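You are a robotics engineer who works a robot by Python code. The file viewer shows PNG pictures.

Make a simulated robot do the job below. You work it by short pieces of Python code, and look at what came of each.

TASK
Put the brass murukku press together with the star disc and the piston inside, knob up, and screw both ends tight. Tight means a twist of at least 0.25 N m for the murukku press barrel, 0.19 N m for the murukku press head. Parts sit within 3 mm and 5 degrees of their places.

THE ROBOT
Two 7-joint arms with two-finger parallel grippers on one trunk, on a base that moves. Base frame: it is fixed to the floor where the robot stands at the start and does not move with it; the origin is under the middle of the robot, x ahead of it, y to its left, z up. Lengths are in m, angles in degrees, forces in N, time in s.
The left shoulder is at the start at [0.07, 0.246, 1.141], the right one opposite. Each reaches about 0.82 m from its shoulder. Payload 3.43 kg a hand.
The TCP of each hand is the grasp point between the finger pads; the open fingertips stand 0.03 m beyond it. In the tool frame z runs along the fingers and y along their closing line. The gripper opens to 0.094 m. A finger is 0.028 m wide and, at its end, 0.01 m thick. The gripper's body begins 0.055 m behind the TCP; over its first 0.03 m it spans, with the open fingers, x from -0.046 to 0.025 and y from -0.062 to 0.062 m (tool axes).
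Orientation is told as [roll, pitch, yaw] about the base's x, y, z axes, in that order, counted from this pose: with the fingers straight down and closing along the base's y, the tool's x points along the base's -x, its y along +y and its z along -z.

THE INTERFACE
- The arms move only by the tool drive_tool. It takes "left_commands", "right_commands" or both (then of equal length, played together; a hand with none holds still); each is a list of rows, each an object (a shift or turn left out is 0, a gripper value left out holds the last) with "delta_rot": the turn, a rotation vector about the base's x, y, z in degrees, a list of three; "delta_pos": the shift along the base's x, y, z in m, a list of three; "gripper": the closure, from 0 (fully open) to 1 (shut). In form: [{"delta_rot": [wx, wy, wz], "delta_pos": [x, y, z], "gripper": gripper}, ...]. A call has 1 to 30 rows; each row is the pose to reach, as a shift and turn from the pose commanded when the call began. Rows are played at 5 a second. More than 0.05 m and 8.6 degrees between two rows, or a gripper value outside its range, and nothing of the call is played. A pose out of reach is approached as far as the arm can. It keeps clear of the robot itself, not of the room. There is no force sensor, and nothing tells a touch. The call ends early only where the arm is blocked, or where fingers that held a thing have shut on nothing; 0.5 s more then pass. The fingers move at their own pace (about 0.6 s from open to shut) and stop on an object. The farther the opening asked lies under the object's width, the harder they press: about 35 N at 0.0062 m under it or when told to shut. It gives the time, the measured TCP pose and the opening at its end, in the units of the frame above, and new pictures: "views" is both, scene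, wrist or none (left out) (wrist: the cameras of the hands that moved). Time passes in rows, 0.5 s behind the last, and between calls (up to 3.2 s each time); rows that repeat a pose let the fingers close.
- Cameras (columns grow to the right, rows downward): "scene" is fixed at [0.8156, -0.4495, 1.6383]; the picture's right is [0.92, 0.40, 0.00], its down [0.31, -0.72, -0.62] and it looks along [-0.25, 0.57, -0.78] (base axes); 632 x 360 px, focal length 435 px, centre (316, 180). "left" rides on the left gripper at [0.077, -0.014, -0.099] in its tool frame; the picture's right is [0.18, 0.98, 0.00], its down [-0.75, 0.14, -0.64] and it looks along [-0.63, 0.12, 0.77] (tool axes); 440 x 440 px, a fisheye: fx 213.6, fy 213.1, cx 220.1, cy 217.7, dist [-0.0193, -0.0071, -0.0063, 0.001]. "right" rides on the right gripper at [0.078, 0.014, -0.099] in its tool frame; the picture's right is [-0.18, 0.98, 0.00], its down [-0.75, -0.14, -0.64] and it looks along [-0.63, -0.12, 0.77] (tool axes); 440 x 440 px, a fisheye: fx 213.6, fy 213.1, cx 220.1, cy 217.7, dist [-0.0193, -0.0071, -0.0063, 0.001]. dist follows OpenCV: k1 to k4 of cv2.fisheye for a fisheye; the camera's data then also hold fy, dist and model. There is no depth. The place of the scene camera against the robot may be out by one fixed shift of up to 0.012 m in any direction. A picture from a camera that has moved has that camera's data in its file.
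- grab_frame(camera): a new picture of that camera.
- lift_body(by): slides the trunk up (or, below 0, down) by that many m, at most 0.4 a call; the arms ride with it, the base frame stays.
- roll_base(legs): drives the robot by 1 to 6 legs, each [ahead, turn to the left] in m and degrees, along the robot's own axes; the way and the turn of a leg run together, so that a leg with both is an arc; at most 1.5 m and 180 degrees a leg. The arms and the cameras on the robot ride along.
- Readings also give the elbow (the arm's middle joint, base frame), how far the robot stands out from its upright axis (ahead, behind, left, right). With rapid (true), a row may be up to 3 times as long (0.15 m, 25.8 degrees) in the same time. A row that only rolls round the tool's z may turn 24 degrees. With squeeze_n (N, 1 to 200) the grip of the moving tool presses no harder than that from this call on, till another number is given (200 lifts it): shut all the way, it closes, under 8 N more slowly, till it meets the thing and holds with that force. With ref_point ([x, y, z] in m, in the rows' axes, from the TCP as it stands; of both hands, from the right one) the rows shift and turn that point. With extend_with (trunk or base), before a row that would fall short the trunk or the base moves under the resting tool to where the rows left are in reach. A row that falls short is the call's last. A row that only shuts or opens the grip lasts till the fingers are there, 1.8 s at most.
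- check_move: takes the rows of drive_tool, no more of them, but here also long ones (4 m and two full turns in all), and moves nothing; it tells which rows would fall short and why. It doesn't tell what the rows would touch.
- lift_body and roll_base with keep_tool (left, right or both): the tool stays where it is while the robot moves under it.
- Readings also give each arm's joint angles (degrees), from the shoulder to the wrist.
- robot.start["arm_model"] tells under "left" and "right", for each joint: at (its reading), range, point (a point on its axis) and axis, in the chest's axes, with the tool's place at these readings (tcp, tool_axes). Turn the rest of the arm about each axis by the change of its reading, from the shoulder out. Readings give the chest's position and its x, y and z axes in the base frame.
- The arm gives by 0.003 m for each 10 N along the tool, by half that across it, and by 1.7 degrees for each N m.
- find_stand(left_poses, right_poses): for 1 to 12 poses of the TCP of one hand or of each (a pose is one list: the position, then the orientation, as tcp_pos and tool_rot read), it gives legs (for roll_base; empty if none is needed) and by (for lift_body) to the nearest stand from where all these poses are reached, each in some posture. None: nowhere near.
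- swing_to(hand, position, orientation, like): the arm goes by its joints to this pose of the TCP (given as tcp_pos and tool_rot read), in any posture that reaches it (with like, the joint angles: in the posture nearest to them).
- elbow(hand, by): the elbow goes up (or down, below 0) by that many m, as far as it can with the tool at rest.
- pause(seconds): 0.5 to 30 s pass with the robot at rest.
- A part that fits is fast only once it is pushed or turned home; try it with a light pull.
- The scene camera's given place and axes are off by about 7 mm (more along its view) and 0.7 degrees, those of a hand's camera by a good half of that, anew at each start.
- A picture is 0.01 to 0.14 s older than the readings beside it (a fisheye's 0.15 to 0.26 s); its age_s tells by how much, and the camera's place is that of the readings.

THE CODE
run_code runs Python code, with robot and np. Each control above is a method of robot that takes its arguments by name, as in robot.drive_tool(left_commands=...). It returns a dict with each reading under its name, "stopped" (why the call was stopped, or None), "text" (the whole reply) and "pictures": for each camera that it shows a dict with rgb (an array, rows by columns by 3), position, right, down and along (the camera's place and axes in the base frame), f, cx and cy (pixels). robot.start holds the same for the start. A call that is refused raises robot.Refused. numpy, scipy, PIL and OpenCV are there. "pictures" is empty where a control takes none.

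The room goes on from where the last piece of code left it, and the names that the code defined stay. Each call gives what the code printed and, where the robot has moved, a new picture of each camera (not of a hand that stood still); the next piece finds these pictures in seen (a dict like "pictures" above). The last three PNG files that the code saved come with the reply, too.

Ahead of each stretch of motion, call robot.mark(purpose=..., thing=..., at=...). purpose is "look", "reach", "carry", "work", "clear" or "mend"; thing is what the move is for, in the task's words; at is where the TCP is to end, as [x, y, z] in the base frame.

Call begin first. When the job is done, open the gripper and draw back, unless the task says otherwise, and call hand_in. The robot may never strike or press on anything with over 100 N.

Request:
begin()

```text
The code runs in /workdir/runs/start0.
t: 0.0
left_tcp_pos: [0.5527, 0.1833, 1.1979]
left_tool_rot: [0.1, 0.0, -0.1]
left_width: 0.0941
left_joint angles: [153.9, 2.8, 14.7, 70.3, 22.9, -102.4, 44.8]
left_elbow: [0.2216, 0.2544, 1.3847]
right_tcp_pos: [0.392, -0.1632, 1.1532]
right_tool_rot: [-0.1, 0.0, -0.1]
right_width: 0.0939
right_joint angles: [152.2, 44.2, 56.8, 114.5, 99.0, 107.4, -157.6]
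right_elbow: [0.1888, -0.4306, 1.3314]
trunk travel left (down, up): [-0.721, 0.119]
robot x, y, heading: [-0.0006, 0.0014, -0.0]
stands out: [0.612, 0.272, 0.313, 0.506]
chest position: [0.0, -0.0005, 1.1423]
chest axes: [[1.0, 0.0, -0.0001], [0.0, 1.0, 0.0], [0.0001, 0.0, 1.0]]
at 0 s; pictures: scene, right, left
```

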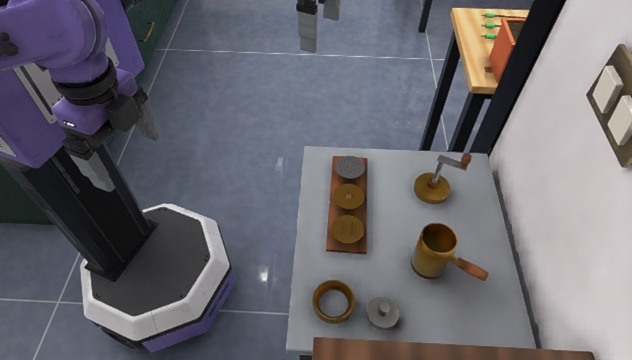

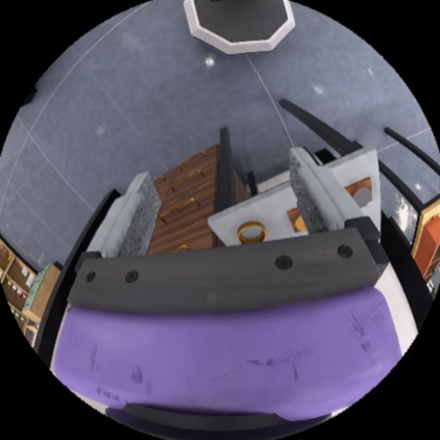

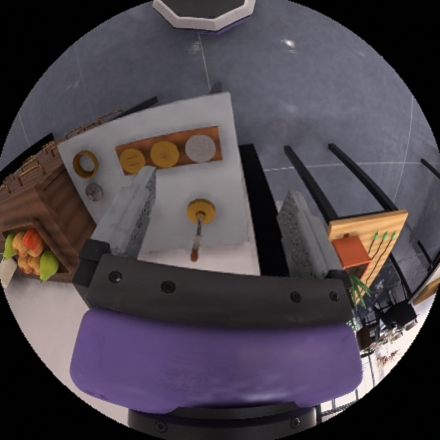

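```python
import cv2
from PIL import Image
print(robot.start.keys())
P=robot.start['pictures']
for k,v in P.items():
    print(k,{a:(b if a!='rgb' else b.shape) for a,b in v.items()})
print(robot.start['arm_model'])
def crop(img,x0,y0,x1,y1,s,name):
    im=Image.fromarray(img[y0:y1,x0:x1]).resize(((x1-x0)*s,(y1-y0)*s),Image.BICUBIC); im.save(name)
crop(P['scene']['rgb'],280,135,530,345,5,'a.png')
crop(P['left']['rgb'],50,80,270,280,5,'b.png')
```

```text
dict_keys(['stopped', 'text', 't', 'left_tcp_pos', 'left_tool_rot', 'left_width', 'left_joint angles', 'left_elbow', 'right_tcp_pos', 'right_tool_rot', 'right_width', 'right_joint angles', 'right_elbow', 'trunk travel left (down, up)', 'robot x, y, heading', 'stands out', 'chest position', 'chest axes', 'pictures', 'arm_model'])
scene {'position': array([ 0.8156, -0.4495,  1.6383]), 'right': array([0.9186, 0.3952, 0.    ]), 'down': array([ 0.3093, -0.7191, -0.6223]), 'along': array([-0.2459,  0.5717, -0.7828]), 'f': 434.9, 'cx': 316.0, 'cy': 180.0, 'age_s': 0.029, 'rgb': (360, 632, 3)}
right {'position': array([ 0.3137, -0.1485,  1.2527]), 'right': array([1.852e-01, 9.827e-01, 3.000e-04]), 'down': array([ 0.7538, -0.1423,  0.6416]), 'along': array([ 0.6305, -0.1185, -0.7671]), 'f': 213.6, 'cx': 220.1, 'cy': 217.7, 'fy': 213.1, 'dist': array([-0.0193, -0.0071, -0.0063,  0.001 ]), 'model': 'fisheye', 'age_s': 0.197, 'rgb': (440, 440, 3)}
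left {'position': array([0.4746, 0.1693, 1.2952]), 'right': array([-1.834e-01,  9.830e-01,  4.000e-04]), 'down': array([0.7542, 0.1405, 0.6414]), 'along': array([ 0.6305,  0.118 , -0.7672]), 'f': 213.6, 'cx': 220.1, 'cy': 217.7, 'fy': 213.1, 'dist': array([-0.0193, -0.0071, -0.0063,  0.001 ]), 'model': 'fisheye', 'age_s': 0.23, 'rgb': (440, 440, 3)}
{'left': {'at': [153.86, 2.82, 14.71, 70.34, 22.95, -102.4, 44.78], 'range': [[-66.0, 170.0], [-23.0, 147.0], [-147.0, 147.0], [2.0, 144.0], [-164.0, 164.0], [-164.0, 164.0], [-172.0, 172.0]], 'point': [[0.0698, 0.1771, 0.0001], [0.0698, 0.2463, 0.0001], [0.1081, 0.2506, 0.078], [0.2232, 0.2531, 0.2474], [0.3306, 0.2332, 0.267], [0.5515, 0.1826, 0.2468], [0.5515, 0.1826, 0.1918]], 'axis': [[0.0, -1.0, 0.0], [-0.8978, 0.0, 0.4405], [-0.44, -0.0493, -0.8967], [0.207, 0.966, -0.1547], [-0.9709, 0.2223, 0.089], [-0.6101, -0.6146, 0.5001], [-0.0002, 0.0, 1.0]], 'slides': [False, False, False, False, False, False, False], 'tcp': [0.5515, 0.1826, 0.0568], 'tool_axes': [[-1.0, 0.0001, -0.0002], [0.0001, 1.0, 0.0], [0.0002, 0.0, -1.0]]}, 'right': {'at': [152.22, 44.2, 56.78, 114.47, 99.0, 107.38, -157.55], 'range': [[-66.0, 170.0], [-23.0, 147.0], [-147.0, 147.0], [2.0, 144.0], [-164.0, 164.0], [-164.0, 164.0], [-172.0, 172.0]], 'point': [[0.0698, -0.177, 0.0001], [0.0698, -0.2462, 0.0001], [0.0989, -0.3068, 0.0552], [0.189, -0.4303, 0.1915], [0.2662, -0.3524, 0.2091], [0.3913, -0.1626, 0.2033], [0.3914, -0.1625, 0.1483]], 'axis': [[0.0, -1.0, 0.0], [0.8848, 0.0, -0.4659], [0.3341, -0.6971, 0.6344], [-0.5622, 0.3928, 0.7277], [0.5501, 0.8347, -0.0256], [-0.3291, 0.8008, -0.5004], [0.0009, 0.0001, -1.0]], 'slides': [False, False, False, False, False, False, False], 'tcp': [0.3915, -0.1625, 0.0133], 'tool_axes': [[-1.0, 0.0014, -0.0009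], [0.0014, 1.0, 0.0001], [0.0009, 0.0001, -1.0]]}}
at 0 s; pictures: a.png, b.png
```

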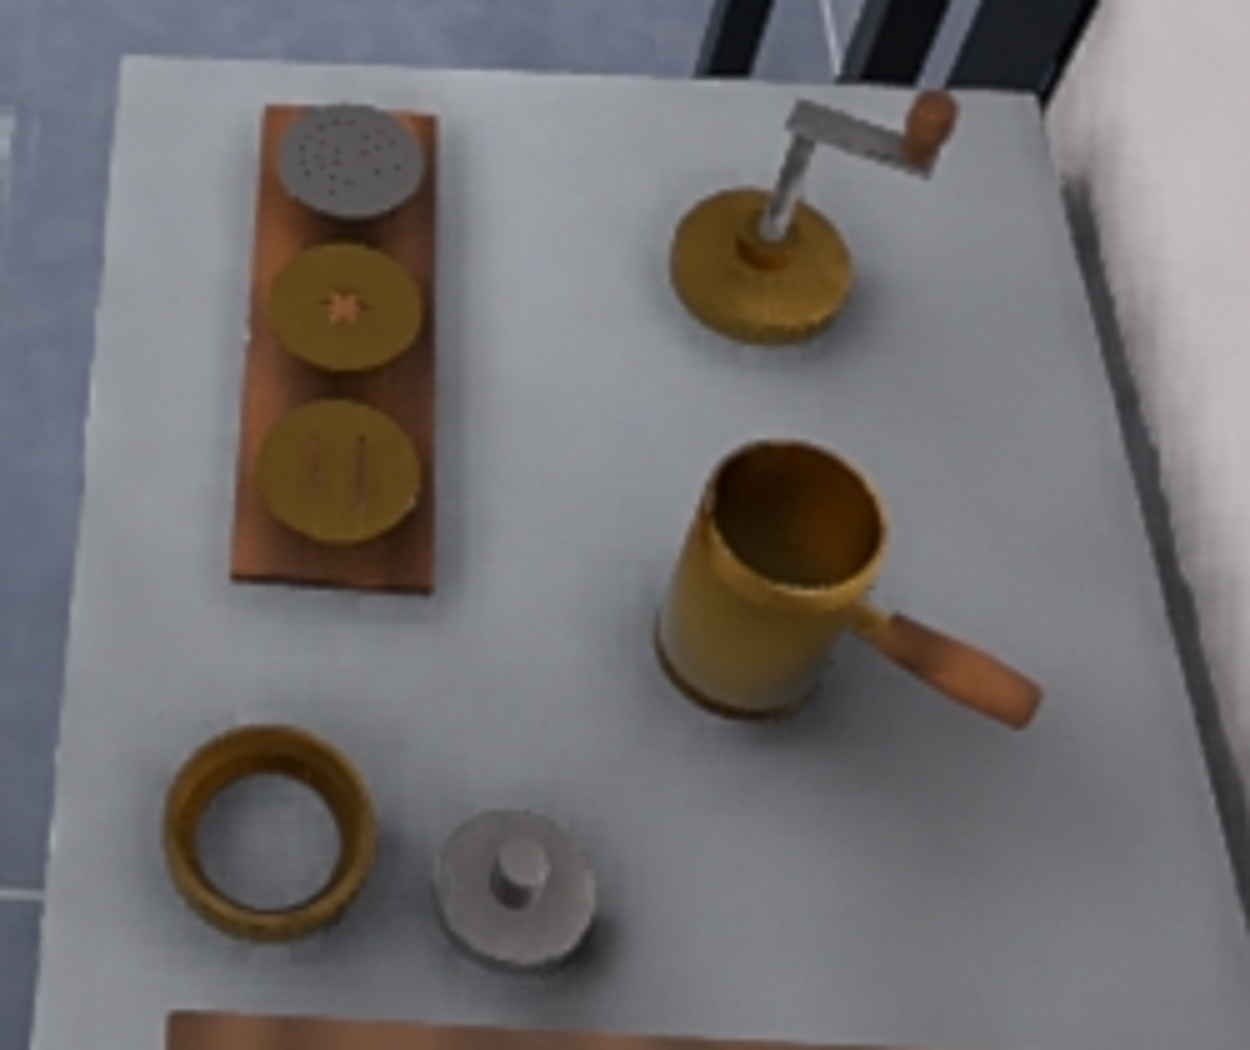

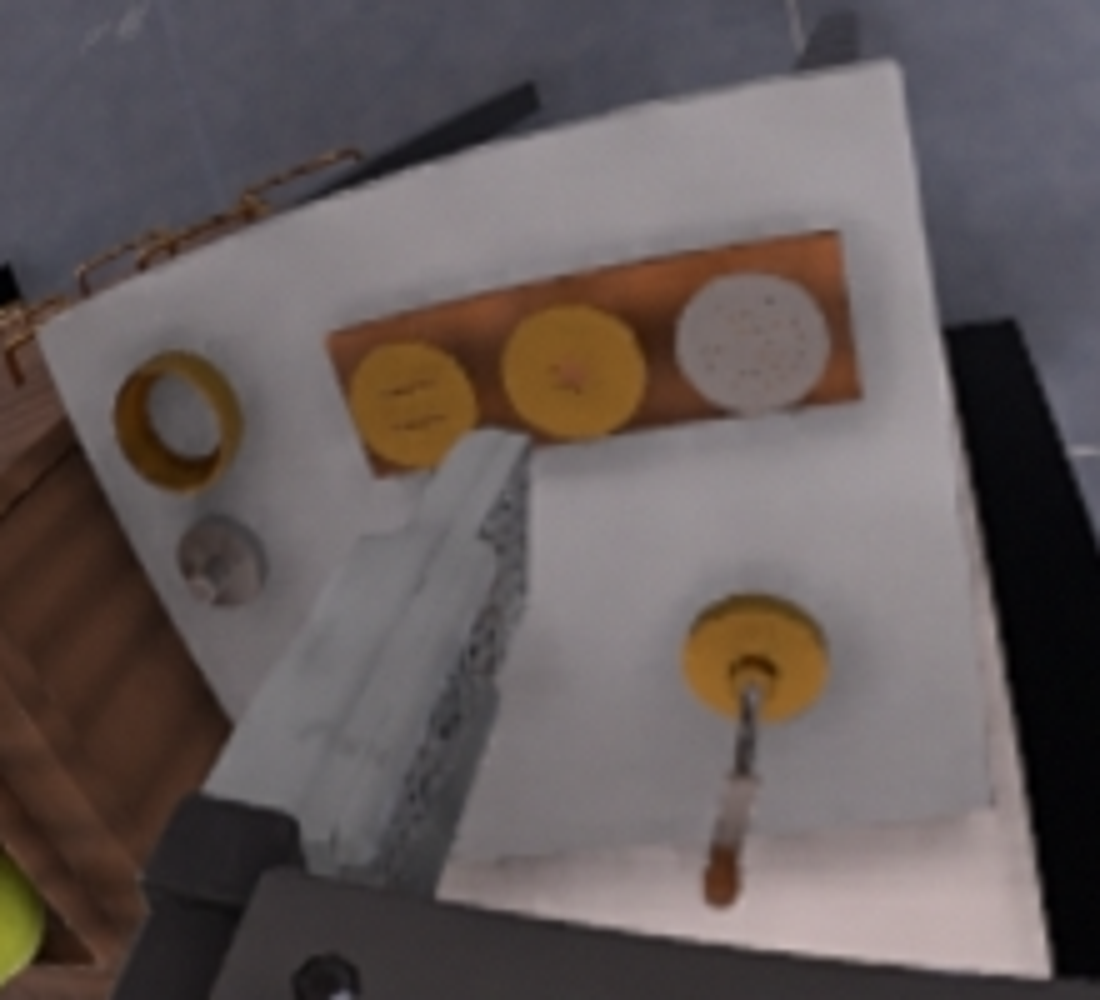

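```python
def ray(c,u,v):
    if c.get('model')=='fisheye':
        K=np.array([[c['f'],0,c['cx']],[0,c['fy'],c['cy']],[0,0,1]])
        x=(u-c['cx'])/c['f'];y=(v-c['cy'])/c['fy']; rd=np.hypot(x,y); th=rd; k=c['dist']
        for _ in range(20): th=rd/(1+k[0]*th**2+k[1]*th**4+k[2]*th**6+k[3]*th**8)
        s=np.sin(th)/max(rd,1e-9); d=np.array([x*s,y*s,np.cos(th)])
    else:
        d=np.array([(u-c['cx'])/c['f'],(v-c['cy'])/c['f'],1]); d/=np.linalg.norm(d)
    R=np.array([c['right'],c['down'],c['along']]).T
    return np.array(c['position']),R@d
def proj(c,X):
    X=np.atleast_2d(X); R=np.array([c['right'],c['down'],c['along']])
    d=(X-c['position'])@R.T
    if c.get('model')=='fisheye':
        r=np.hypot(d[:,0],d[:,1]); th=np.arctan2(r,d[:,2]);k=c['dist']
        td=th*(1+k[0]*th**2+k[1]*th**4+k[2]*th**6+k[3]*th**8); s=td/np.maximum(r,1e-9)
        return np.c_[c['cx']+c['f']*d[:,0]*s,c['cy']+c['fy']*d[:,1]*s]
    return np.c_[c['cx']+c['f']*d[:,0]/d[:,2],c['cy']+c['f']*d[:,1]/d[:,2]]
def tri(obs):
    A=np.zeros((3,3));b=np.zeros(3);rs=[]
    for c,u,v in obs:
        o,d=ray(c,u,v);d=d/np.linalg.norm(d);M=np.eye(3)-np.outer(d,d);A+=M;b+=M@o;rs.append((o,M))
    X=np.linalg.solve(A,b)
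    return X.round(4),[round(float(np.linalg.norm(M@(X-o))),4) for o,M in rs]
def onz(c,u,v,z):
    o,d=ray(c,u,v);return o+d*(z-o[2])/d[2]
S=lambda u,v:(P['scene'],280+(u+.5)/5-.5,135+(v+.5)/5-.5)
L=lambda u,v:(P['left'],50+(u+.5)/5-.5,80+(v+.5)/5-.5)
for n,a,b in [('tablecorner',(122,57),(900,58)),('tc2',(1040,93),(995,805)),('rack1',(265,105),(838,231)),('rack2',(438,115),(862,398)),('rack3',(232,575),(328,336)),('star',(344,306),(571,374)),('sieve',(351,160),(753,342)),('slot',(339,470),(412,403)),('pknob',(523,856),(205,588)),('crank knob',(935,105),(720,890)),('ringtop',(270,826),(174,425)),('headhub',(770,235),(752,682))]:
    print(n,tri([S(*a),L(*b)]))
crop(P['right']['rgb'],190,130,400,270,5,'b.png')
```

```text
tablecorner (array([0.51  , 0.1935, 0.8748]), [0.002, 0.002])
tc2 (array([0.9119, 0.3424, 0.8626]), [0.0097, 0.0097])
rack1 (array([0.585 , 0.1843, 0.8825]), [0.0, 0.0])
rack2 (array([0.6588, 0.2092, 0.8808]), [0.0027, 0.0027])
rack3 (array([ 0.663 , -0.0401,  0.8642]), [0.0015, 0.0015])
star (array([0.6609, 0.0852, 0.8891]), [0.0002, 0.0002])
sieve (array([0.6352, 0.1595, 0.8926]), [0.0011, 0.0011])
slot (array([0.6865, 0.0109, 0.8827]), [0.0007, 0.0007])
pknob (array([ 0.805 , -0.1177,  0.8861]), [0.0012, 0.0012])
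crank knob (array([0.858 , 0.1844, 0.9943]), [0.0089, 0.0089])
ringtop (array([ 0.7164, -0.1341,  0.867 ]), [0.0008, 0.0008])
headhub (array([0.8153, 0.1857, 0.8929]), [0.0062, 0.0062])
at 0 s; pictures: b.png
```

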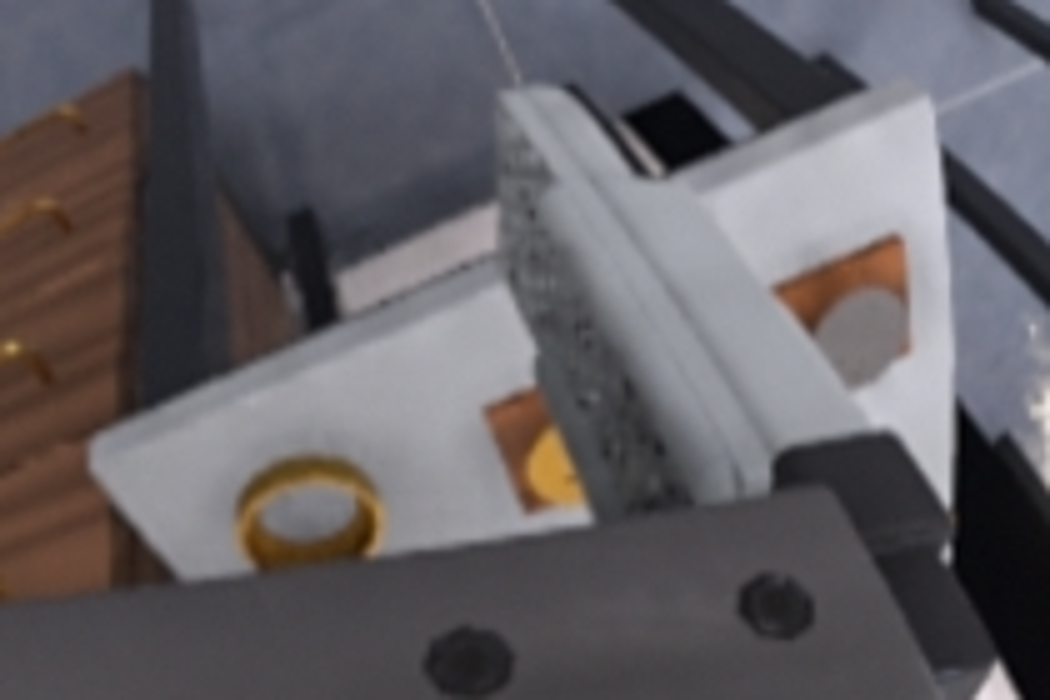

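```python
def view(c,x0,y0,x1,y1,s,name,curves=(),pts=(),gain=1.0,gam=1.0,grid=0):
    img=c['rgb'][y0:y1,x0:x1].astype(np.float32)
    img=255*np.clip(img*gain/255,0,1)**gam
    im=cv2.resize(img,None,fx=s,fy=s,interpolation=cv2.INTER_CUBIC).clip(0,255).astype(np.uint8).copy()
    T=lambda X:((proj(c,X)-[x0,y0]+.5)*s-.5)
    for cu in curves:
        cv2.polylines(im,[(T(cu)*16).astype(np.int32)],False,(0,255,255),1,cv2.LINE_AA,4)
    for p in pts:
        q=T(p)[0]; cv2.drawMarker(im,(int(round(q[0])),int(round(q[1]))),(255,0,0),cv2.MARKER_CROSS,10,1)
    if grid:
        for x in range((x0//grid+1)*grid,x1,grid):
            X=int((x-x0+.5)*s); cv2.line(im,(X,0),(X,8),(255,255,0),1); cv2.putText(im,str(x),(X-12,20),0,0.4,(255,255,0),1)
        for y in range((y0//grid+1)*grid,y1,grid):
            Y=int((y-y0+.5)*s); cv2.line(im,(0,Y),(8,Y),(255,255,0),1); cv2.putText(im,str(y),(10,Y+4),0,0.4,(255,255,0),1)
    if name: Image.fromarray(im).save(name)
    return im
from scipy.spatial.transform import Rotation as Ro
R0=np.diag([-1.,1,-1])
def toolR(rpy): return Ro.from_euler('xyz',rpy,degrees=True).as_matrix()@R0
def tips(r,h):
    R=toolR(r[h+'_tool_rot']);p=np.array(r[h+'_tcp_pos']);w=r[h+'_width']/2
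    return [np.array([p+R@np.array([x,s*y,0.03]) for x,y in [(-.014,w),(.014,w),(.014,w+.01),(-.014,w+.01),(-.014,w)]]) for s in(1,-1)]
st=robot.start
a=view(P['scene'],60,90,180,200,5,None,tips(st,'right'))
b=view(P['scene'],260,0,380,110,5,None,tips(st,'left'))
Image.fromarray(np.hstack([a,b])).save('a.png')
a=view(P['left'],60,130,390,300,4,None,tips(st,'left'))
b=view(P['right'],60,130,390,300,4,None,tips(st,'right'))
Image.fromarray(np.vstack([a,b])).save('b.png')
view(P['scene'],400,140,500,290,8,'c.png',gam=0.7,grid=10);
```

```text
at 0 s; pictures: a.png, b.png, c.png
```

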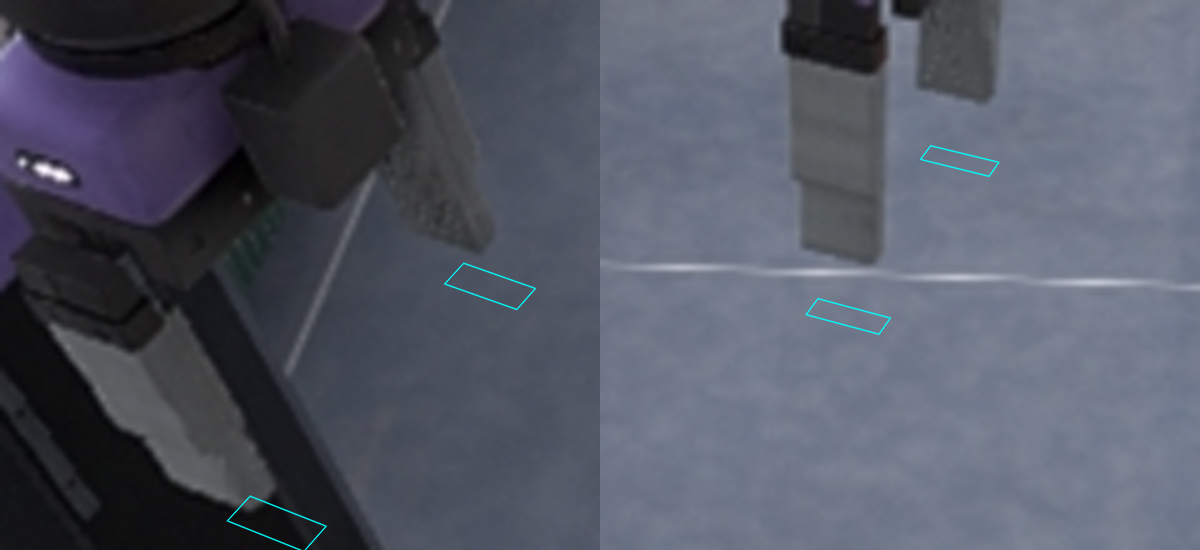

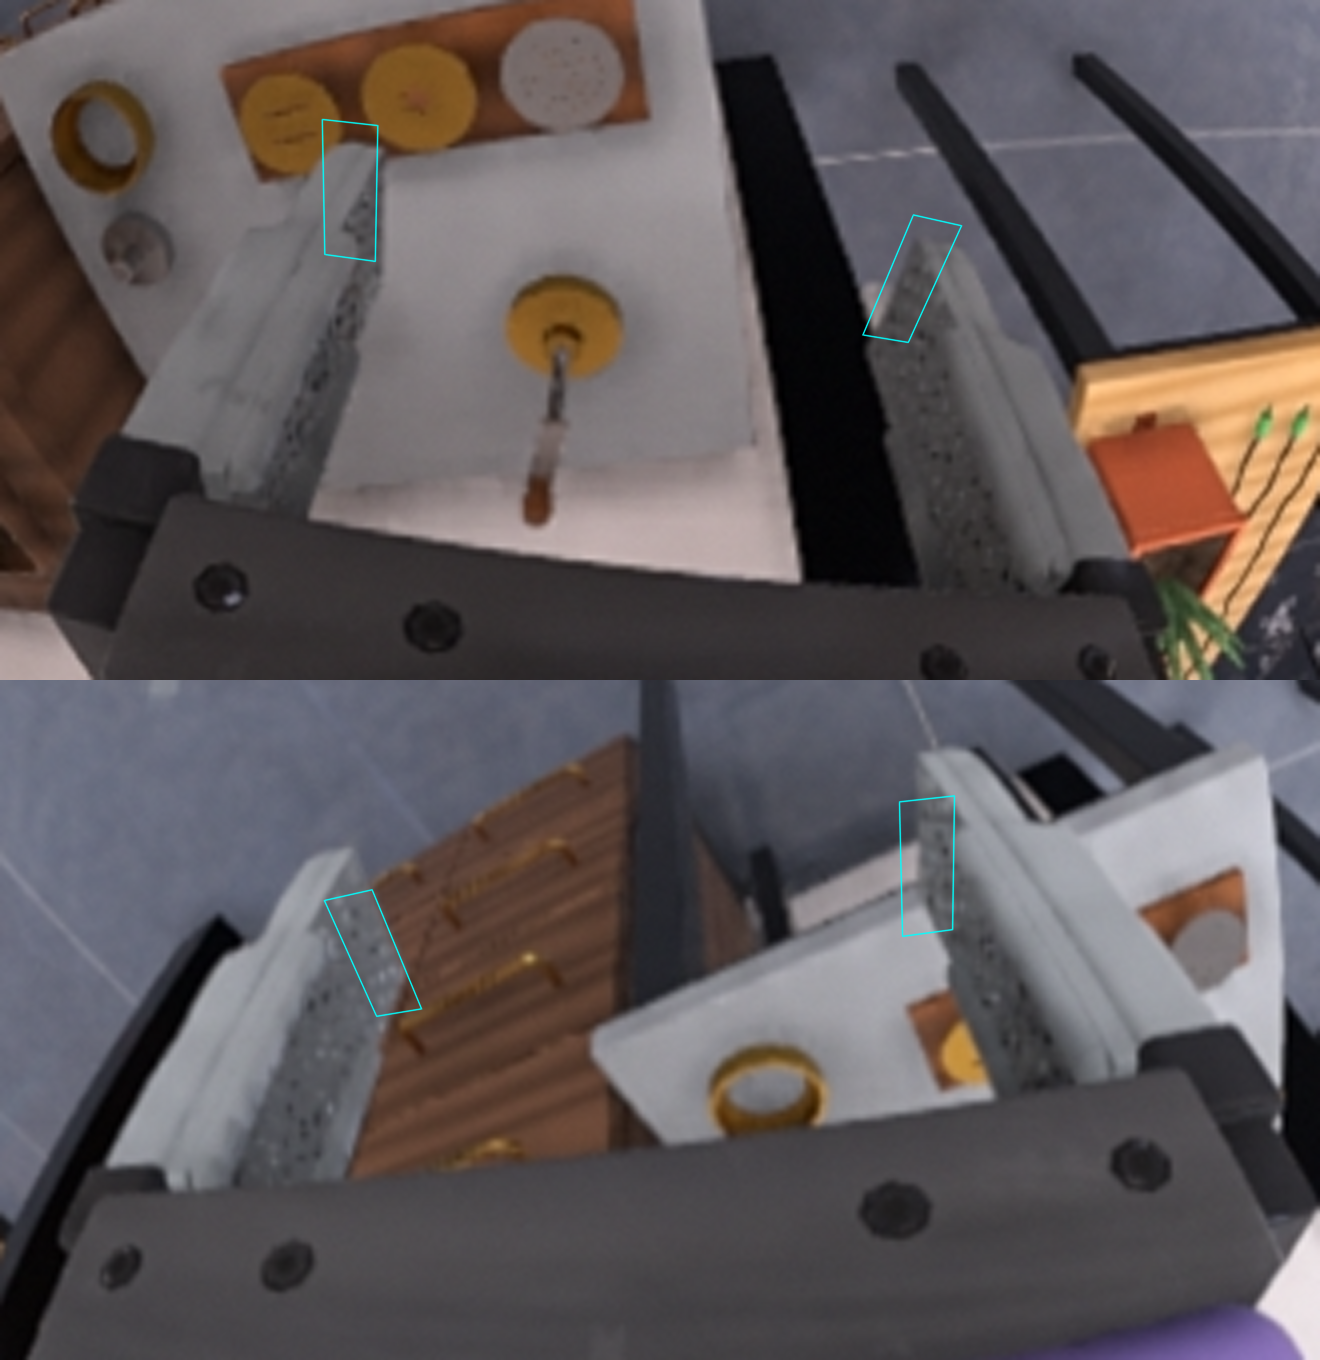

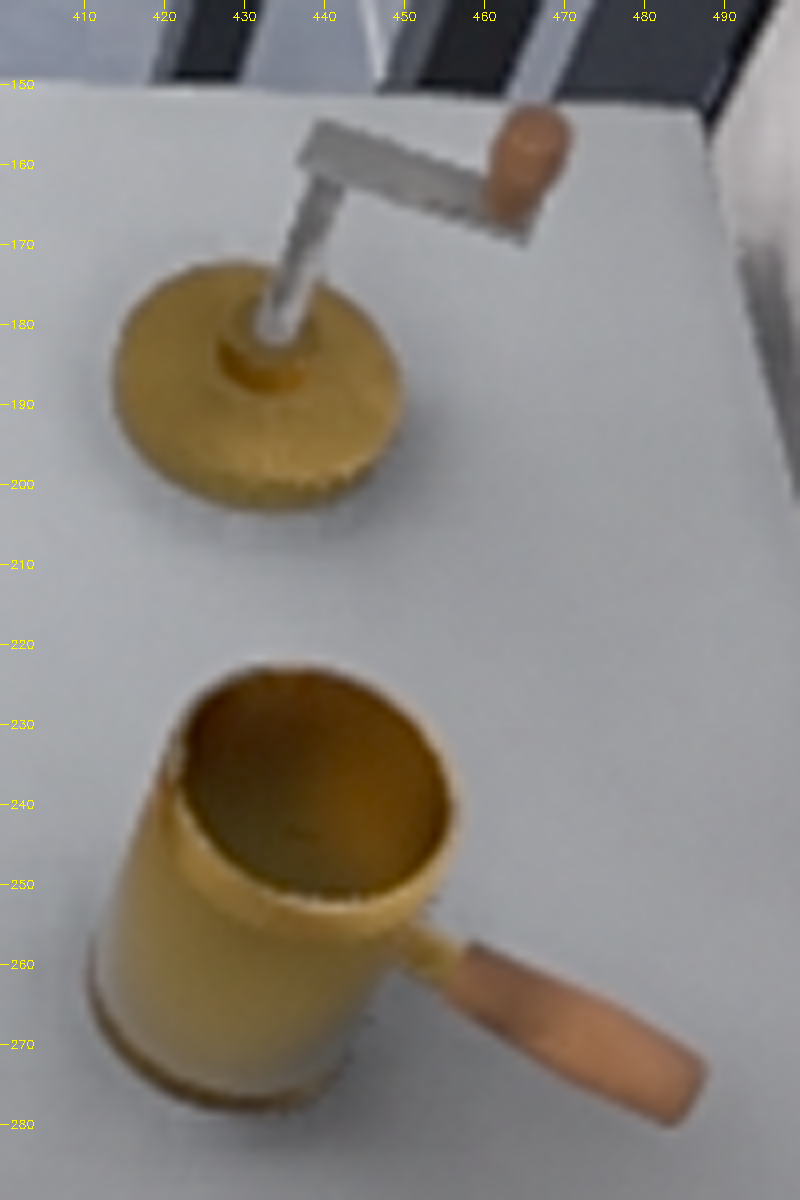

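```python
def avg(cam,n=6):
    fs=[]
    for i in range(n):
        r=robot.grab_frame(camera=cam); c=r['pictures'][cam]; fs.append(c['rgb'].astype(np.float32))
    c=dict(c); c['sd']=float(np.std(fs,axis=0).mean()); c['rgb']=np.mean(fs,axis=0); c['r']={k:v for k,v in r.items() if k!='pictures'}
    return c
A0={k:avg(k) for k in ('scene','left','right')}
for k in A0: print(k,A0[k]['sd'],A0[k]['position'],A0[k]['r'])
a=view(A0['left'],125,155,175,225,10,None,grid=5,gam=.8)
b=view(A0['left'],265,175,315,245,10,None,grid=5,gam=.8)
Image.fromarray(np.hstack([a,b])).save('a.png')
a=view(A0['right'],125,160,175,230,10,None,grid=5,gam=.8)
b=view(A0['right'],275,135,325,205,10,None,grid=5,gam=.8)
Image.fromarray(np.hstack([a,b])).save('b.png')
```

```text
scene 0.6632311344146729 [ 0.8156 -0.4495  1.6383] {'stopped': None, 'text': 'taken', 'taken': ''}
left 2.278374195098877 [0.4746 0.1693 1.2952] {'stopped': None, 'text': 'taken', 'taken': ''}
right 5.718395709991455 [ 0.3137 -0.1485  1.2527] {'stopped': None, 'text': 'taken', 'taken': ''}
at 0 s; pictures: a.png, b.png
```

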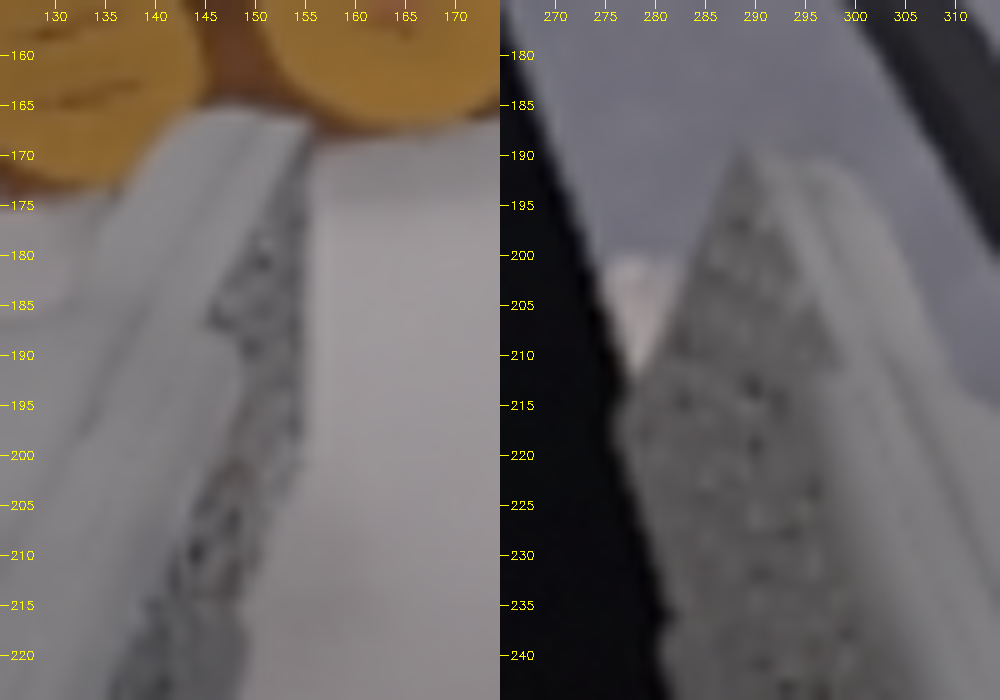

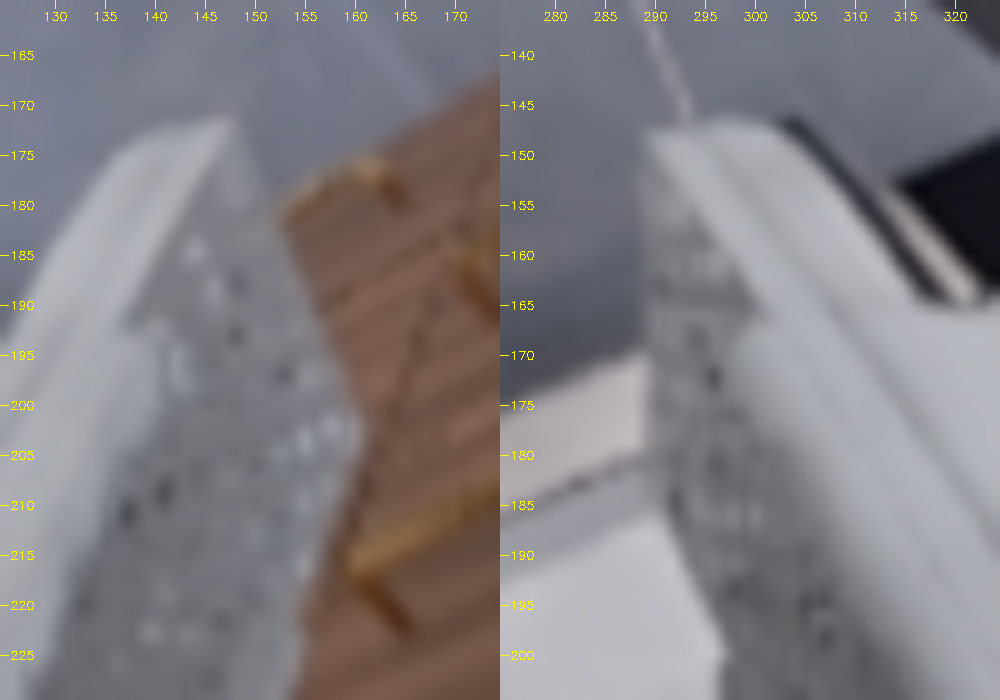

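```python
from scipy.optimize import least_squares
def ortho(c):
    R=np.array([c['right'],c['down'],c['along']]).T; u,_,vt=np.linalg.svd(R); return u@vt
def corr(c,e):
    R=ortho(c); d=dict(c); d['position']=np.array(c['position'])+R@e[:3]
    R2=R@Ro.from_rotvec(e[3:6]).as_matrix(); d['right'],d['down'],d['along']=R2.T; return d
Rr=lambda u,v:(190+(u+.5)/5-.5,130+(v+.5)/5-.5)
pts={'tc1':dict(scene=S(122,57)[1:],left=L(900,58)[1:],right=Rr(932,93)),
'tc2':dict(scene=S(1040,93)[1:],left=L(995,805)[1:]),
'tc3':dict(left=L(35,325)[1:],right=Rr(88,466),scene=(285.5,348.5)),
'rack1':dict(scene=S(265,105)[1:],left=L(838,231)[1:],right=Rr(902,236)),
'rack2':dict(scene=S(438,115)[1:],left=L(862,398)[1:]),
'rack3':dict(scene=S(232,575)[1:],left=L(328,336)[1:],right=Rr(483,410)),
'star':dict(scene=S(344,306)[1:],left=L(571,374)[1:]),
'sieve':dict(scene=S(351,160)[1:],left=L(753,342)[1:]),
'slot':dict(scene=S(339,470)[1:],left=L(412,403)[1:]),
'pknob':dict(scene=S(523,856)[1:],left=L(205,588)[1:]),
'cknob':dict(scene=S(935,105)[1:],left=L(720,890)[1:]),
'ringtop':dict(scene=S(270,826)[1:],left=L(169,425)[1:],right=Rr(311,526)),
'hub':dict(scene=S(770,235)[1:],left=L(752,682)[1:]),
'rodtop':dict(scene=(441.5,159),left=L(741,783)[1:]),
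}
names=list(pts)
tipobs={'left':[(155.5,166.5),(154.8,200),(289,188.7),(276,218)],'right':[(147.8,171.3),(161,202),(288.7,147.3),(289,181)]}
scrobs={'left':[(115.1,276.3),(167.9,286.4),(295.4,295.4),(333.7,295.1)],'right':[(89.7,276.4),(131.4,275.9),(283.4,262.1),(344.9,250.9)]}
def TW(r,h,X): return np.array(r[h+'_tcp_pos'])+np.atleast_2d(X)@toolR(r[h+'_tool_rot']).T
def res(x):
    E={'scene':x[:6],'left':x[6:12],'right':x[12:18]}; g=x[18:25]; X=x[25:].reshape(-1,3)
    C={k:corr(P[k],E[k]) for k in E}; r=[]
    for i,n in enumerate(names):
        for k,uv in pts[n].items(): r+=list((proj(C[k],X[i])[0]-uv)/0.7)
    hw=g[0]; 
    for h in('left','right'):
        T=TW(st,h,[[hw,-.047,.03],[-hw,-.047,.03],[hw,.047,.03],[-hw,.047,.03]])
        r+=list((proj(C[h],T)-tipobs[h]).ravel()/1.0)
        T=TW(st,h,[[g[1],-g[2],g[3]],[g[1],-g[4],g[5]],[g[1],g[4],g[5]],[g[1],g[2],g[3]]])
        r+=list((proj(C[h],T)-scrobs[h]).ravel()/1.5)
    T=TW(st,'left',[[hw,-.055,.03],[-hw,-.055,.03],[hw,.047,.03],[-hw,.047,.03]])
    r+=list((proj(C['scene'],T)-[(299.8,49),(315,52.6),(323,17),(337.6,20.2)]).ravel()/1.2)
    T=TW(st,'right',[[hw,-.055,.03],[-hw,-.055,.03],[hw,.047,.03],[-hw,.047,.03]])
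    r+=list((proj(C['scene'],T)-[(94,186),(110.6,191.6),(139.6,135.2),(156,140)]).ravel()/1.5)
    r+=list(E['scene'][:3]/.01)+list(E['scene'][3:]/.01)
    for h in('left','right'): r+=list(E[h][:3]/.004)+list(E[h][3:]/.007)
    r+=[(hw-.014)/.0005,(g[1]-.025)/.005,g[6]]
    r+=[(X[0,2]-X[1,2])/.0005,(X[0,2]-X[2,2])/.0005,(X[3,2]-X[4,2])/.0005,(X[3,2]-X[5,2])/.0005,(X[6,2]-X[7,2])/.0005,(X[6,2]-X[8,2])/.0005]
    return np.array(r)
X0=np.array([tri([(P[k],*uv) for k,uv in pts[n].items()])[0] for n in names])
x0=np.r_[np.zeros(18),[.014,.025,.04,-.06,.025,-.06,0],X0.ravel()]
s=least_squares(res,x0,loss='soft_l1',x_scale=.01)
x=s.x; np.set_printoptions(suppress=True,precision=4,linewidth=150)
E={'scene':x[:6],'left':x[6:12],'right':x[12:18]}
print(E,x[18:25]); 
for n,X in zip(names,x[25:].reshape(-1,3)): print(n,X)
print(res(x).round(1))
```

```text
{'scene': array([-0.0029,  0.0055,  0.0313, -0.012 ,  0.0047,  0.0043]), 'left': array([-0.0009, -0.0033, -0.0017,  0.0005, -0.0002, -0.003 ]), 'right': array([ 0.    ,  0.0048,  0.0102, -0.0087,  0.0024, -0.0041])} [ 0.0139  0.0252  0.0379 -0.0635  0.0208 -0.0635 -0.    ]
tc1 [0.5111 0.1936 0.8454]
tc2 [0.9149 0.3393 0.8454]
tc3 [ 0.6705 -0.2467  0.8454]
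rack1 [0.5879 0.183  0.8549]
rack2 [0.663  0.2079 0.855 ]
rack3 [ 0.6645 -0.0475  0.8548]
star [0.664  0.0795 0.8712]
sieve [0.6386 0.1558 0.8711]
slot [0.6888 0.004  0.8711]
pknob [ 0.8039 -0.1235  0.8814]
cknob [0.8596 0.1786 0.9816]
ringtop [ 0.7167 -0.1407  0.8637]
hub [0.8182 0.1808 0.8771]
rodtop [0.818  0.1811 0.9503]
[ 0.4 -0.3 -0.2  0.2 -0.2 -0.8 -0.3  0.1  0.1  0.7 -0.2  0.8  0.4 -0.5 -0.2  0.1  0.4  0.4  0.1 -0.5  0.1  0.   0.3  0.5  0.3 -0.4  0.  -0.2 -0.9
 -0.5  0.7  0.7  0.6  0.2  0.1 -0.8  0.3 -0.3 -0.2 -0.2 -0.1 -0.2 -0.2  0.2  0.2 -0.1 -0.2 -0.3 -0.4  0.4  0.4  0.8 -0.1 -0.1  0.3  0.3 -0.3 -0.
 -0.1  0.1  0.1  0.2 -0.3  0.2  0.2  0.4  0.5 -0.2  0.5 -0.7 -0.5 -0.  -0.1 -0.4  0.  -0.1  0.2 -0.2 -0.2  0.7 -0.2  0.5  0.1 -0.5 -0.2  0.7 -0.4
  0.2 -0.1  2.6 -0.2  0.1  0.1  0.1  0.3 -0.3 -0.1 -0.3 -0.1 -0.9 -0.1 -0.7 -0.1 -0.3 -0.4 -0.2  0.5 -0.5  0.1 -0.1  0.2  0.9 -0.8  1.2 -0.3  0.5
  3.1 -1.2  0.5  0.4 -0.2 -0.8 -0.4  0.1 -0.  -0.4  0.   1.2  2.6 -1.2  0.3 -0.6 -0.3  0.  -0.   0.   0.  -0.1  0.2  0.   0.1]
at 0 s; pictures: none, as the robot has not moved
```

```python
C0={k:corr(A0[k],E[k]) for k in E}; cs=C0['scene']; ZT=0.8454
def circ(c,r,n=72,a0=0,a1=360):
    a=np.radians(np.linspace(a0,a1,n+1)); return np.array(c)+np.c_[r*np.cos(a),r*np.sin(a),0*a]
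def fitcirc(c,uvs,z):
    X=np.array([onz(c,u,v,z) for u,v in uvs]); s=least_squares(lambda p:np.hypot(X[:,0]-p[0],X[:,1]-p[1])-p[2],[*X[:,:2].mean(0),.03]); return s.x,s.fun.std()
Z=lambda u,v:(400+(u+.5)/8-.5,140+(v+.5)/8-.5)
print('barrel bottom',fitcirc(cs,[Z(*p) for p in[(86,975),(100,1030),(150,1082),(230,1110),(300,1105),(340,1072)]],ZT))
for z in (.93,.94,.95,.96): print(z,'barrel top in',fitcirc(cs,[Z(*p) for p in[(182,760),(210,692),(290,667),(390,700),(450,800),(420,875),(335,898),(230,850)]],z))
print('head bottom',fitcirc(cs,[Z(*p) for p in[(116,410),(160,472),(215,502),(280,511),(350,492),(392,440)]],ZT))
for z in (.85,.855,.86): print(z,'head top',fitcirc(cs,[Z(*p) for p in[(114,370),(140,302),(240,261),(330,288),(385,345),(402,395)]],z))
for z in(.89,.90,.91,.92,.93): print(z,'handle',onz(cs,*Z(690,1098),z),onz(cs,*Z(458,968),z),onz(cs,*Z(400,940),z))
print('crank end',onz(cs,*Z(527,243),.9503),onz(cs,*Z(297,158),.9503),onz(cs,*Z(318,120),.9503))
d0=(313.3,337.3)
print('dresser',[onz(cs,*d0,z) for z in(.85,.9,.95,1.0)],[onz(cs,590,352.5,z) for z in(.85,.9,.95,1.0)])
view(cs,300,270,410,345,11,'a.png',gam=.7,grid=10)
view(C0['left'],0,110,150,310,6,'b.png',gam=.7,grid=10)
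view(cs,320,150,375,260,10,'c.png',gam=.7,grid=10);
```

```text
barrel bottom (array([0.855 , 0.0075, 0.0334]), np.float64(0.0003912448430739888))
0.93 barrel top in (array([0.8564, 0.0166, 0.0298]), np.float64(0.0006344830503694851))
0.94 barrel top in (array([0.8556, 0.0099, 0.0293]), np.float64(0.000625157924712943))
0.95 barrel top in (array([0.8549, 0.0032, 0.0289]), np.float64(0.0006158327990563991))
0.96 barrel top in (array([ 0.8542, -0.0034,  0.0284]), np.float64(0.0006065076734000442))
head bottom (array([0.8187, 0.1852, 0.0384]), np.float64(0.00015407523856345146))
0.85 head top (array([0.818 , 0.1899, 0.0387]), np.float64(0.0005816239486795109))
0.855 head top (array([0.8179, 0.1858, 0.0384]), np.float64(0.0005777994963008813))
0.86 head top (array([0.8178, 0.1816, 0.0381]), np.float64(0.0005739750439223203))
0.89 handle [ 0.955  -0.0052  0.89  ] [0.9006 0.0067 0.89  ] [0.8868 0.0086 0.89  ]
0.9 handle [ 0.953  -0.0111  0.9   ] [0.8993 0.0006 0.9   ] [0.8857 0.0025 0.9   ]
0.91 handle [ 0.9509 -0.0171  0.91  ] [ 0.898  -0.0056  0.91  ] [ 0.8846 -0.0037  0.91  ]
0.92 handle [ 0.9489 -0.0231  0.92  ] [ 0.8967 -0.0117  0.92  ] [ 0.8835 -0.0099  0.92  ]
0.93 handle [ 0.9468 -0.0291  0.93  ] [ 0.8954 -0.0179  0.93  ] [ 0.8824 -0.0161  0.93  ]
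crank end [0.8678 0.1721 0.9503] [0.8096 0.1771 0.9503] [0.8115 0.1916 0.9503]
dresser [array([ 0.7077, -0.2119,  0.85  ]), array([ 0.7142, -0.2267,  0.9   ]), array([ 0.7207, -0.2414,  0.95  ]), array([ 0.7273, -0.2562,  1.    ])] [array([ 1.1491, -0.0527,  0.85  ]), array([ 1.1266, -0.0779,  0.9   ]), array([ 1.1041, -0.1032,  0.95  ]), array([ 1.0816, -0.1284,  1.    ])]
at 0 s; pictures: a.png, b.png, c.png
```

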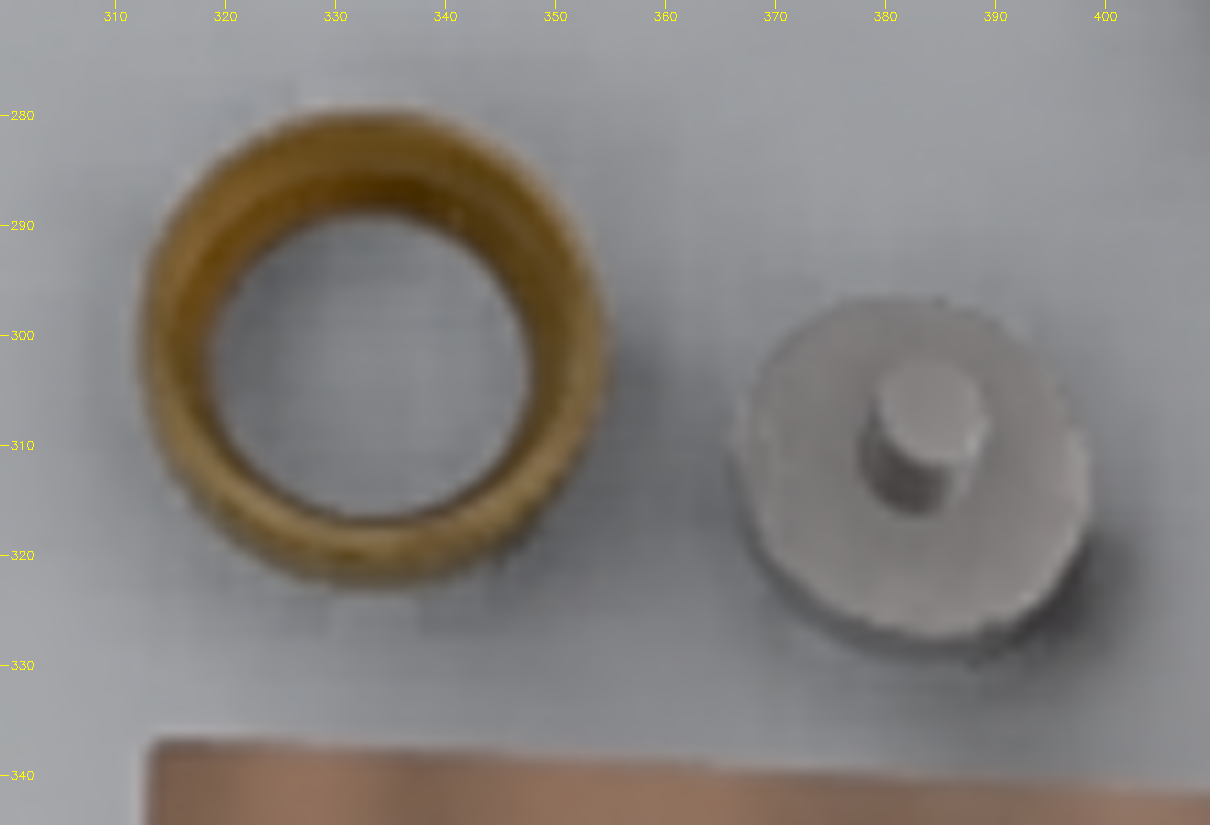

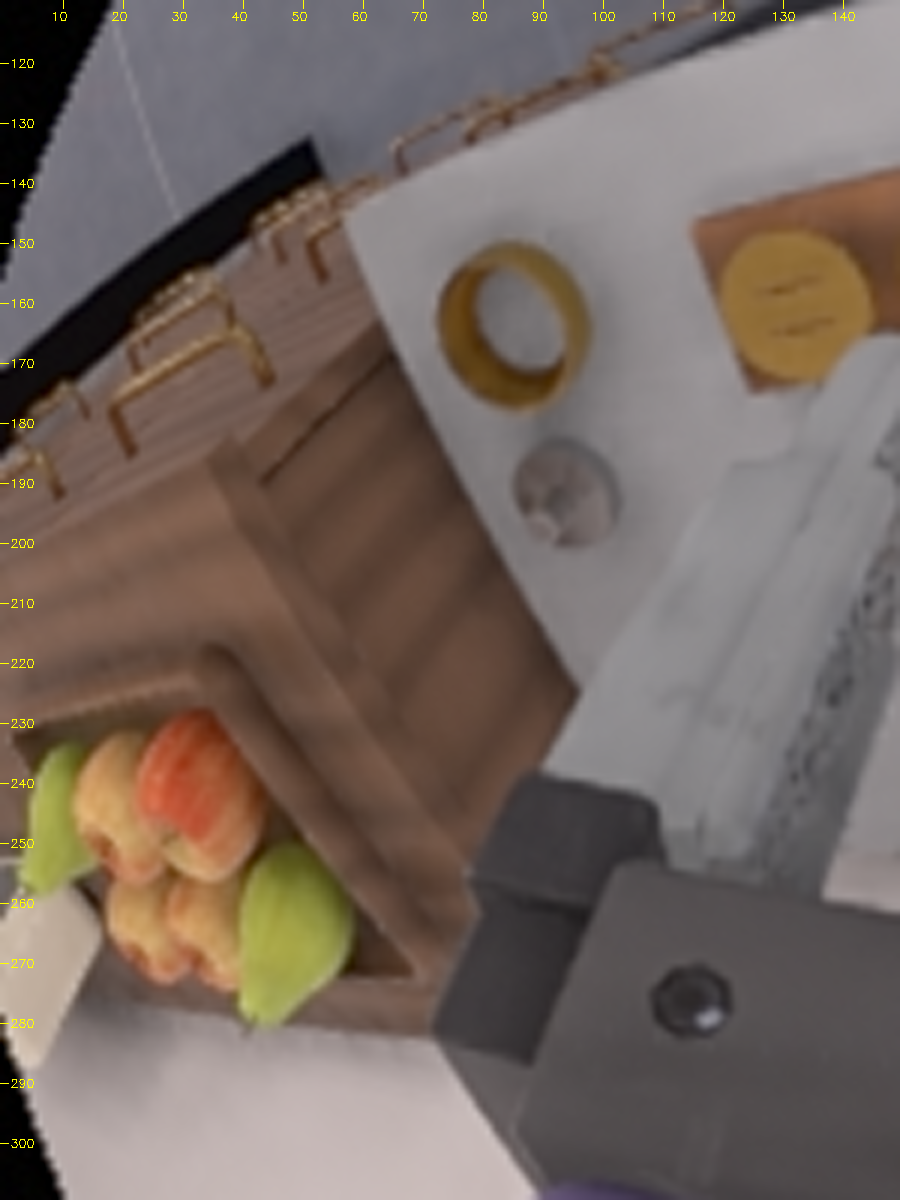

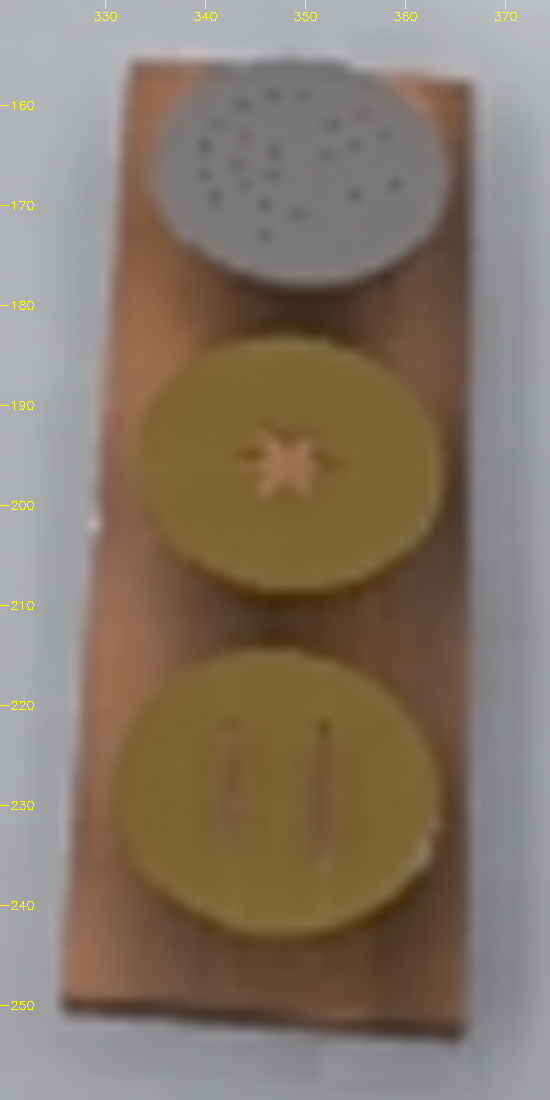

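```python
cl=C0['left']
print('dresser corner',tri([(cs,313.3,337),(cl,33.5,186.5)]))
Z=lambda u,v:(300+(u+.5)/11-.5,270+(v+.5)/11-.5)
print('ring bottom',fitcirc(cs,[Z(*p) for p in[(170,460),(250,553),(370,592),(500,550),(580,455)]],ZT))
for z in(.86,.863,.866): print(z,'ring top',fitcirc(cs,[Z(*p) for p in[(138,340),(165,225),(260,130),(370,106),(480,135),(575,225),(608,345)]],z))
print('ring lip',fitcirc(cs,[Z(*p) for p in[(207,370),(240,272),(370,213),(490,260),(532,375),(490,478),(240,462)]],ZT+.002))
print('piston bottom',fitcirc(cs,[Z(*p) for p in[(745,520),(810,618),(935,660),(1030,622)]],ZT))
for z in(.853,.855,.858): print(z,'piston top',fitcirc(cs,[Z(*p) for p in[(735,440),(775,345),(890,295),(1020,340),(1090,475),(1050,585),(935,637),(810,592)]],z))
for z in(.875,.88,.885): print(z,'knob top',fitcirc(cs,[Z(*p) for p in[(879,405),(925,358),(985,410),(935,463)]],z))
Z=lambda u,v:(320+(u+.5)/10-.5,150+(v+.5)/10-.5)
print('star',fitcirc(cs,[Z(*p) for p in[(133,465),(285,337),(443,470),(290,592),(400,372),(175,552)]],.871))
a=np.array([.5111,.1936]);b=np.array([.6705,-.2467]);c=np.array([.9149,.3393])
print(np.degrees(np.arctan2(*(c-a)[::-1])),np.degrees(np.arctan2(*(a-b)[::-1])))
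TH=19.87; Rt=Ro.from_euler('z',TH,degrees=True).as_matrix()
toT=lambda p:Rt.T@np.array(p); toW=lambda p:Rt@np.array(p)
for n,X in zip(names,x[25:].reshape(-1,3)): print(n,toT(X))
print('barrel',toT([.855,.0075,0]), 'dresser',toT(tri([(cs,313.3,337),(cl,33.5,186.5)])[0]))
view(cs,400,0,632,200,5,'a.png',gam=.6,grid=20)
view(cl,180,100,440,360,4,'b.png',gam=.6,grid=20)
view(cs,0,0,260,360,3,'c.png',gam=.6,grid=20);
```

```text
dresser corner (array([ 0.7238, -0.2468,  0.9706]), [0.0007, 0.0007])
ring bottom (array([ 0.7165, -0.1399,  0.0367]), np.float64(0.0002525397460851479))
0.86 ring top (array([ 0.7156, -0.1381,  0.0384]), np.float64(0.0001824243966734318))
0.863 ring top (array([ 0.7159, -0.1393,  0.0382]), np.float64(0.00018169508961538404))
0.866 ring top (array([ 0.7163, -0.1405,  0.0381]), np.float64(0.0001809657825573644))
ring lip (array([ 0.7163, -0.1398,  0.027 ]), np.float64(0.00026746709068097875))
piston bottom (array([ 0.805 , -0.1243,  0.0277]), np.float64(4.3795013141771833e-05))
0.853 piston top (array([ 0.8039, -0.1227,  0.0285]), np.float64(0.00018095692949896862))
0.855 piston top (array([ 0.804 , -0.1235,  0.0284]), np.float64(0.00018047909336215556))
0.858 piston top (array([ 0.804 , -0.1248,  0.0283]), np.float64(0.00017976233915696762))
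0.875 knob top (array([ 0.8044, -0.1227,  0.0085]), np.float64(0.00010397433137121233))
0.88 knob top (array([ 0.8044, -0.1248,  0.0084]), np.float64(0.00010326740926192249))
0.885 knob top (array([ 0.8044, -0.1269,  0.0084]), np.float64(0.00010256048715258401))
star (array([0.6629, 0.08  , 0.033 ]), np.float64(0.0006113807025520212))
19.840568654922343 109.90156758148906
tc1 [0.5464 0.0084 0.8454]
tc2 [0.9758 0.0082 0.8454]
tc3 [ 0.5467 -0.4599  0.8454]
rack1 [ 0.6151 -0.0277  0.8549]
rack2 [ 0.6942 -0.0298  0.855 ]
rack3 [ 0.6088 -0.2705  0.8548]
star [ 0.6515 -0.1509  0.8712]
sieve [ 0.6536 -0.0705  0.8711]
slot [ 0.6492 -0.2303  0.8711]
pknob [ 0.7141 -0.3894  0.8814]
cknob [ 0.8692 -0.1242  0.9816]
ringtop [ 0.6262 -0.3759  0.8637]
hub [ 0.8309 -0.108   0.8771]
rodtop [ 0.8309 -0.1077  0.9503]
barrel [ 0.8066 -0.2836  0.    ] dresser [ 0.5968 -0.4781  0.9706]
at 0 s; pictures: a.png, b.png, c.png
```

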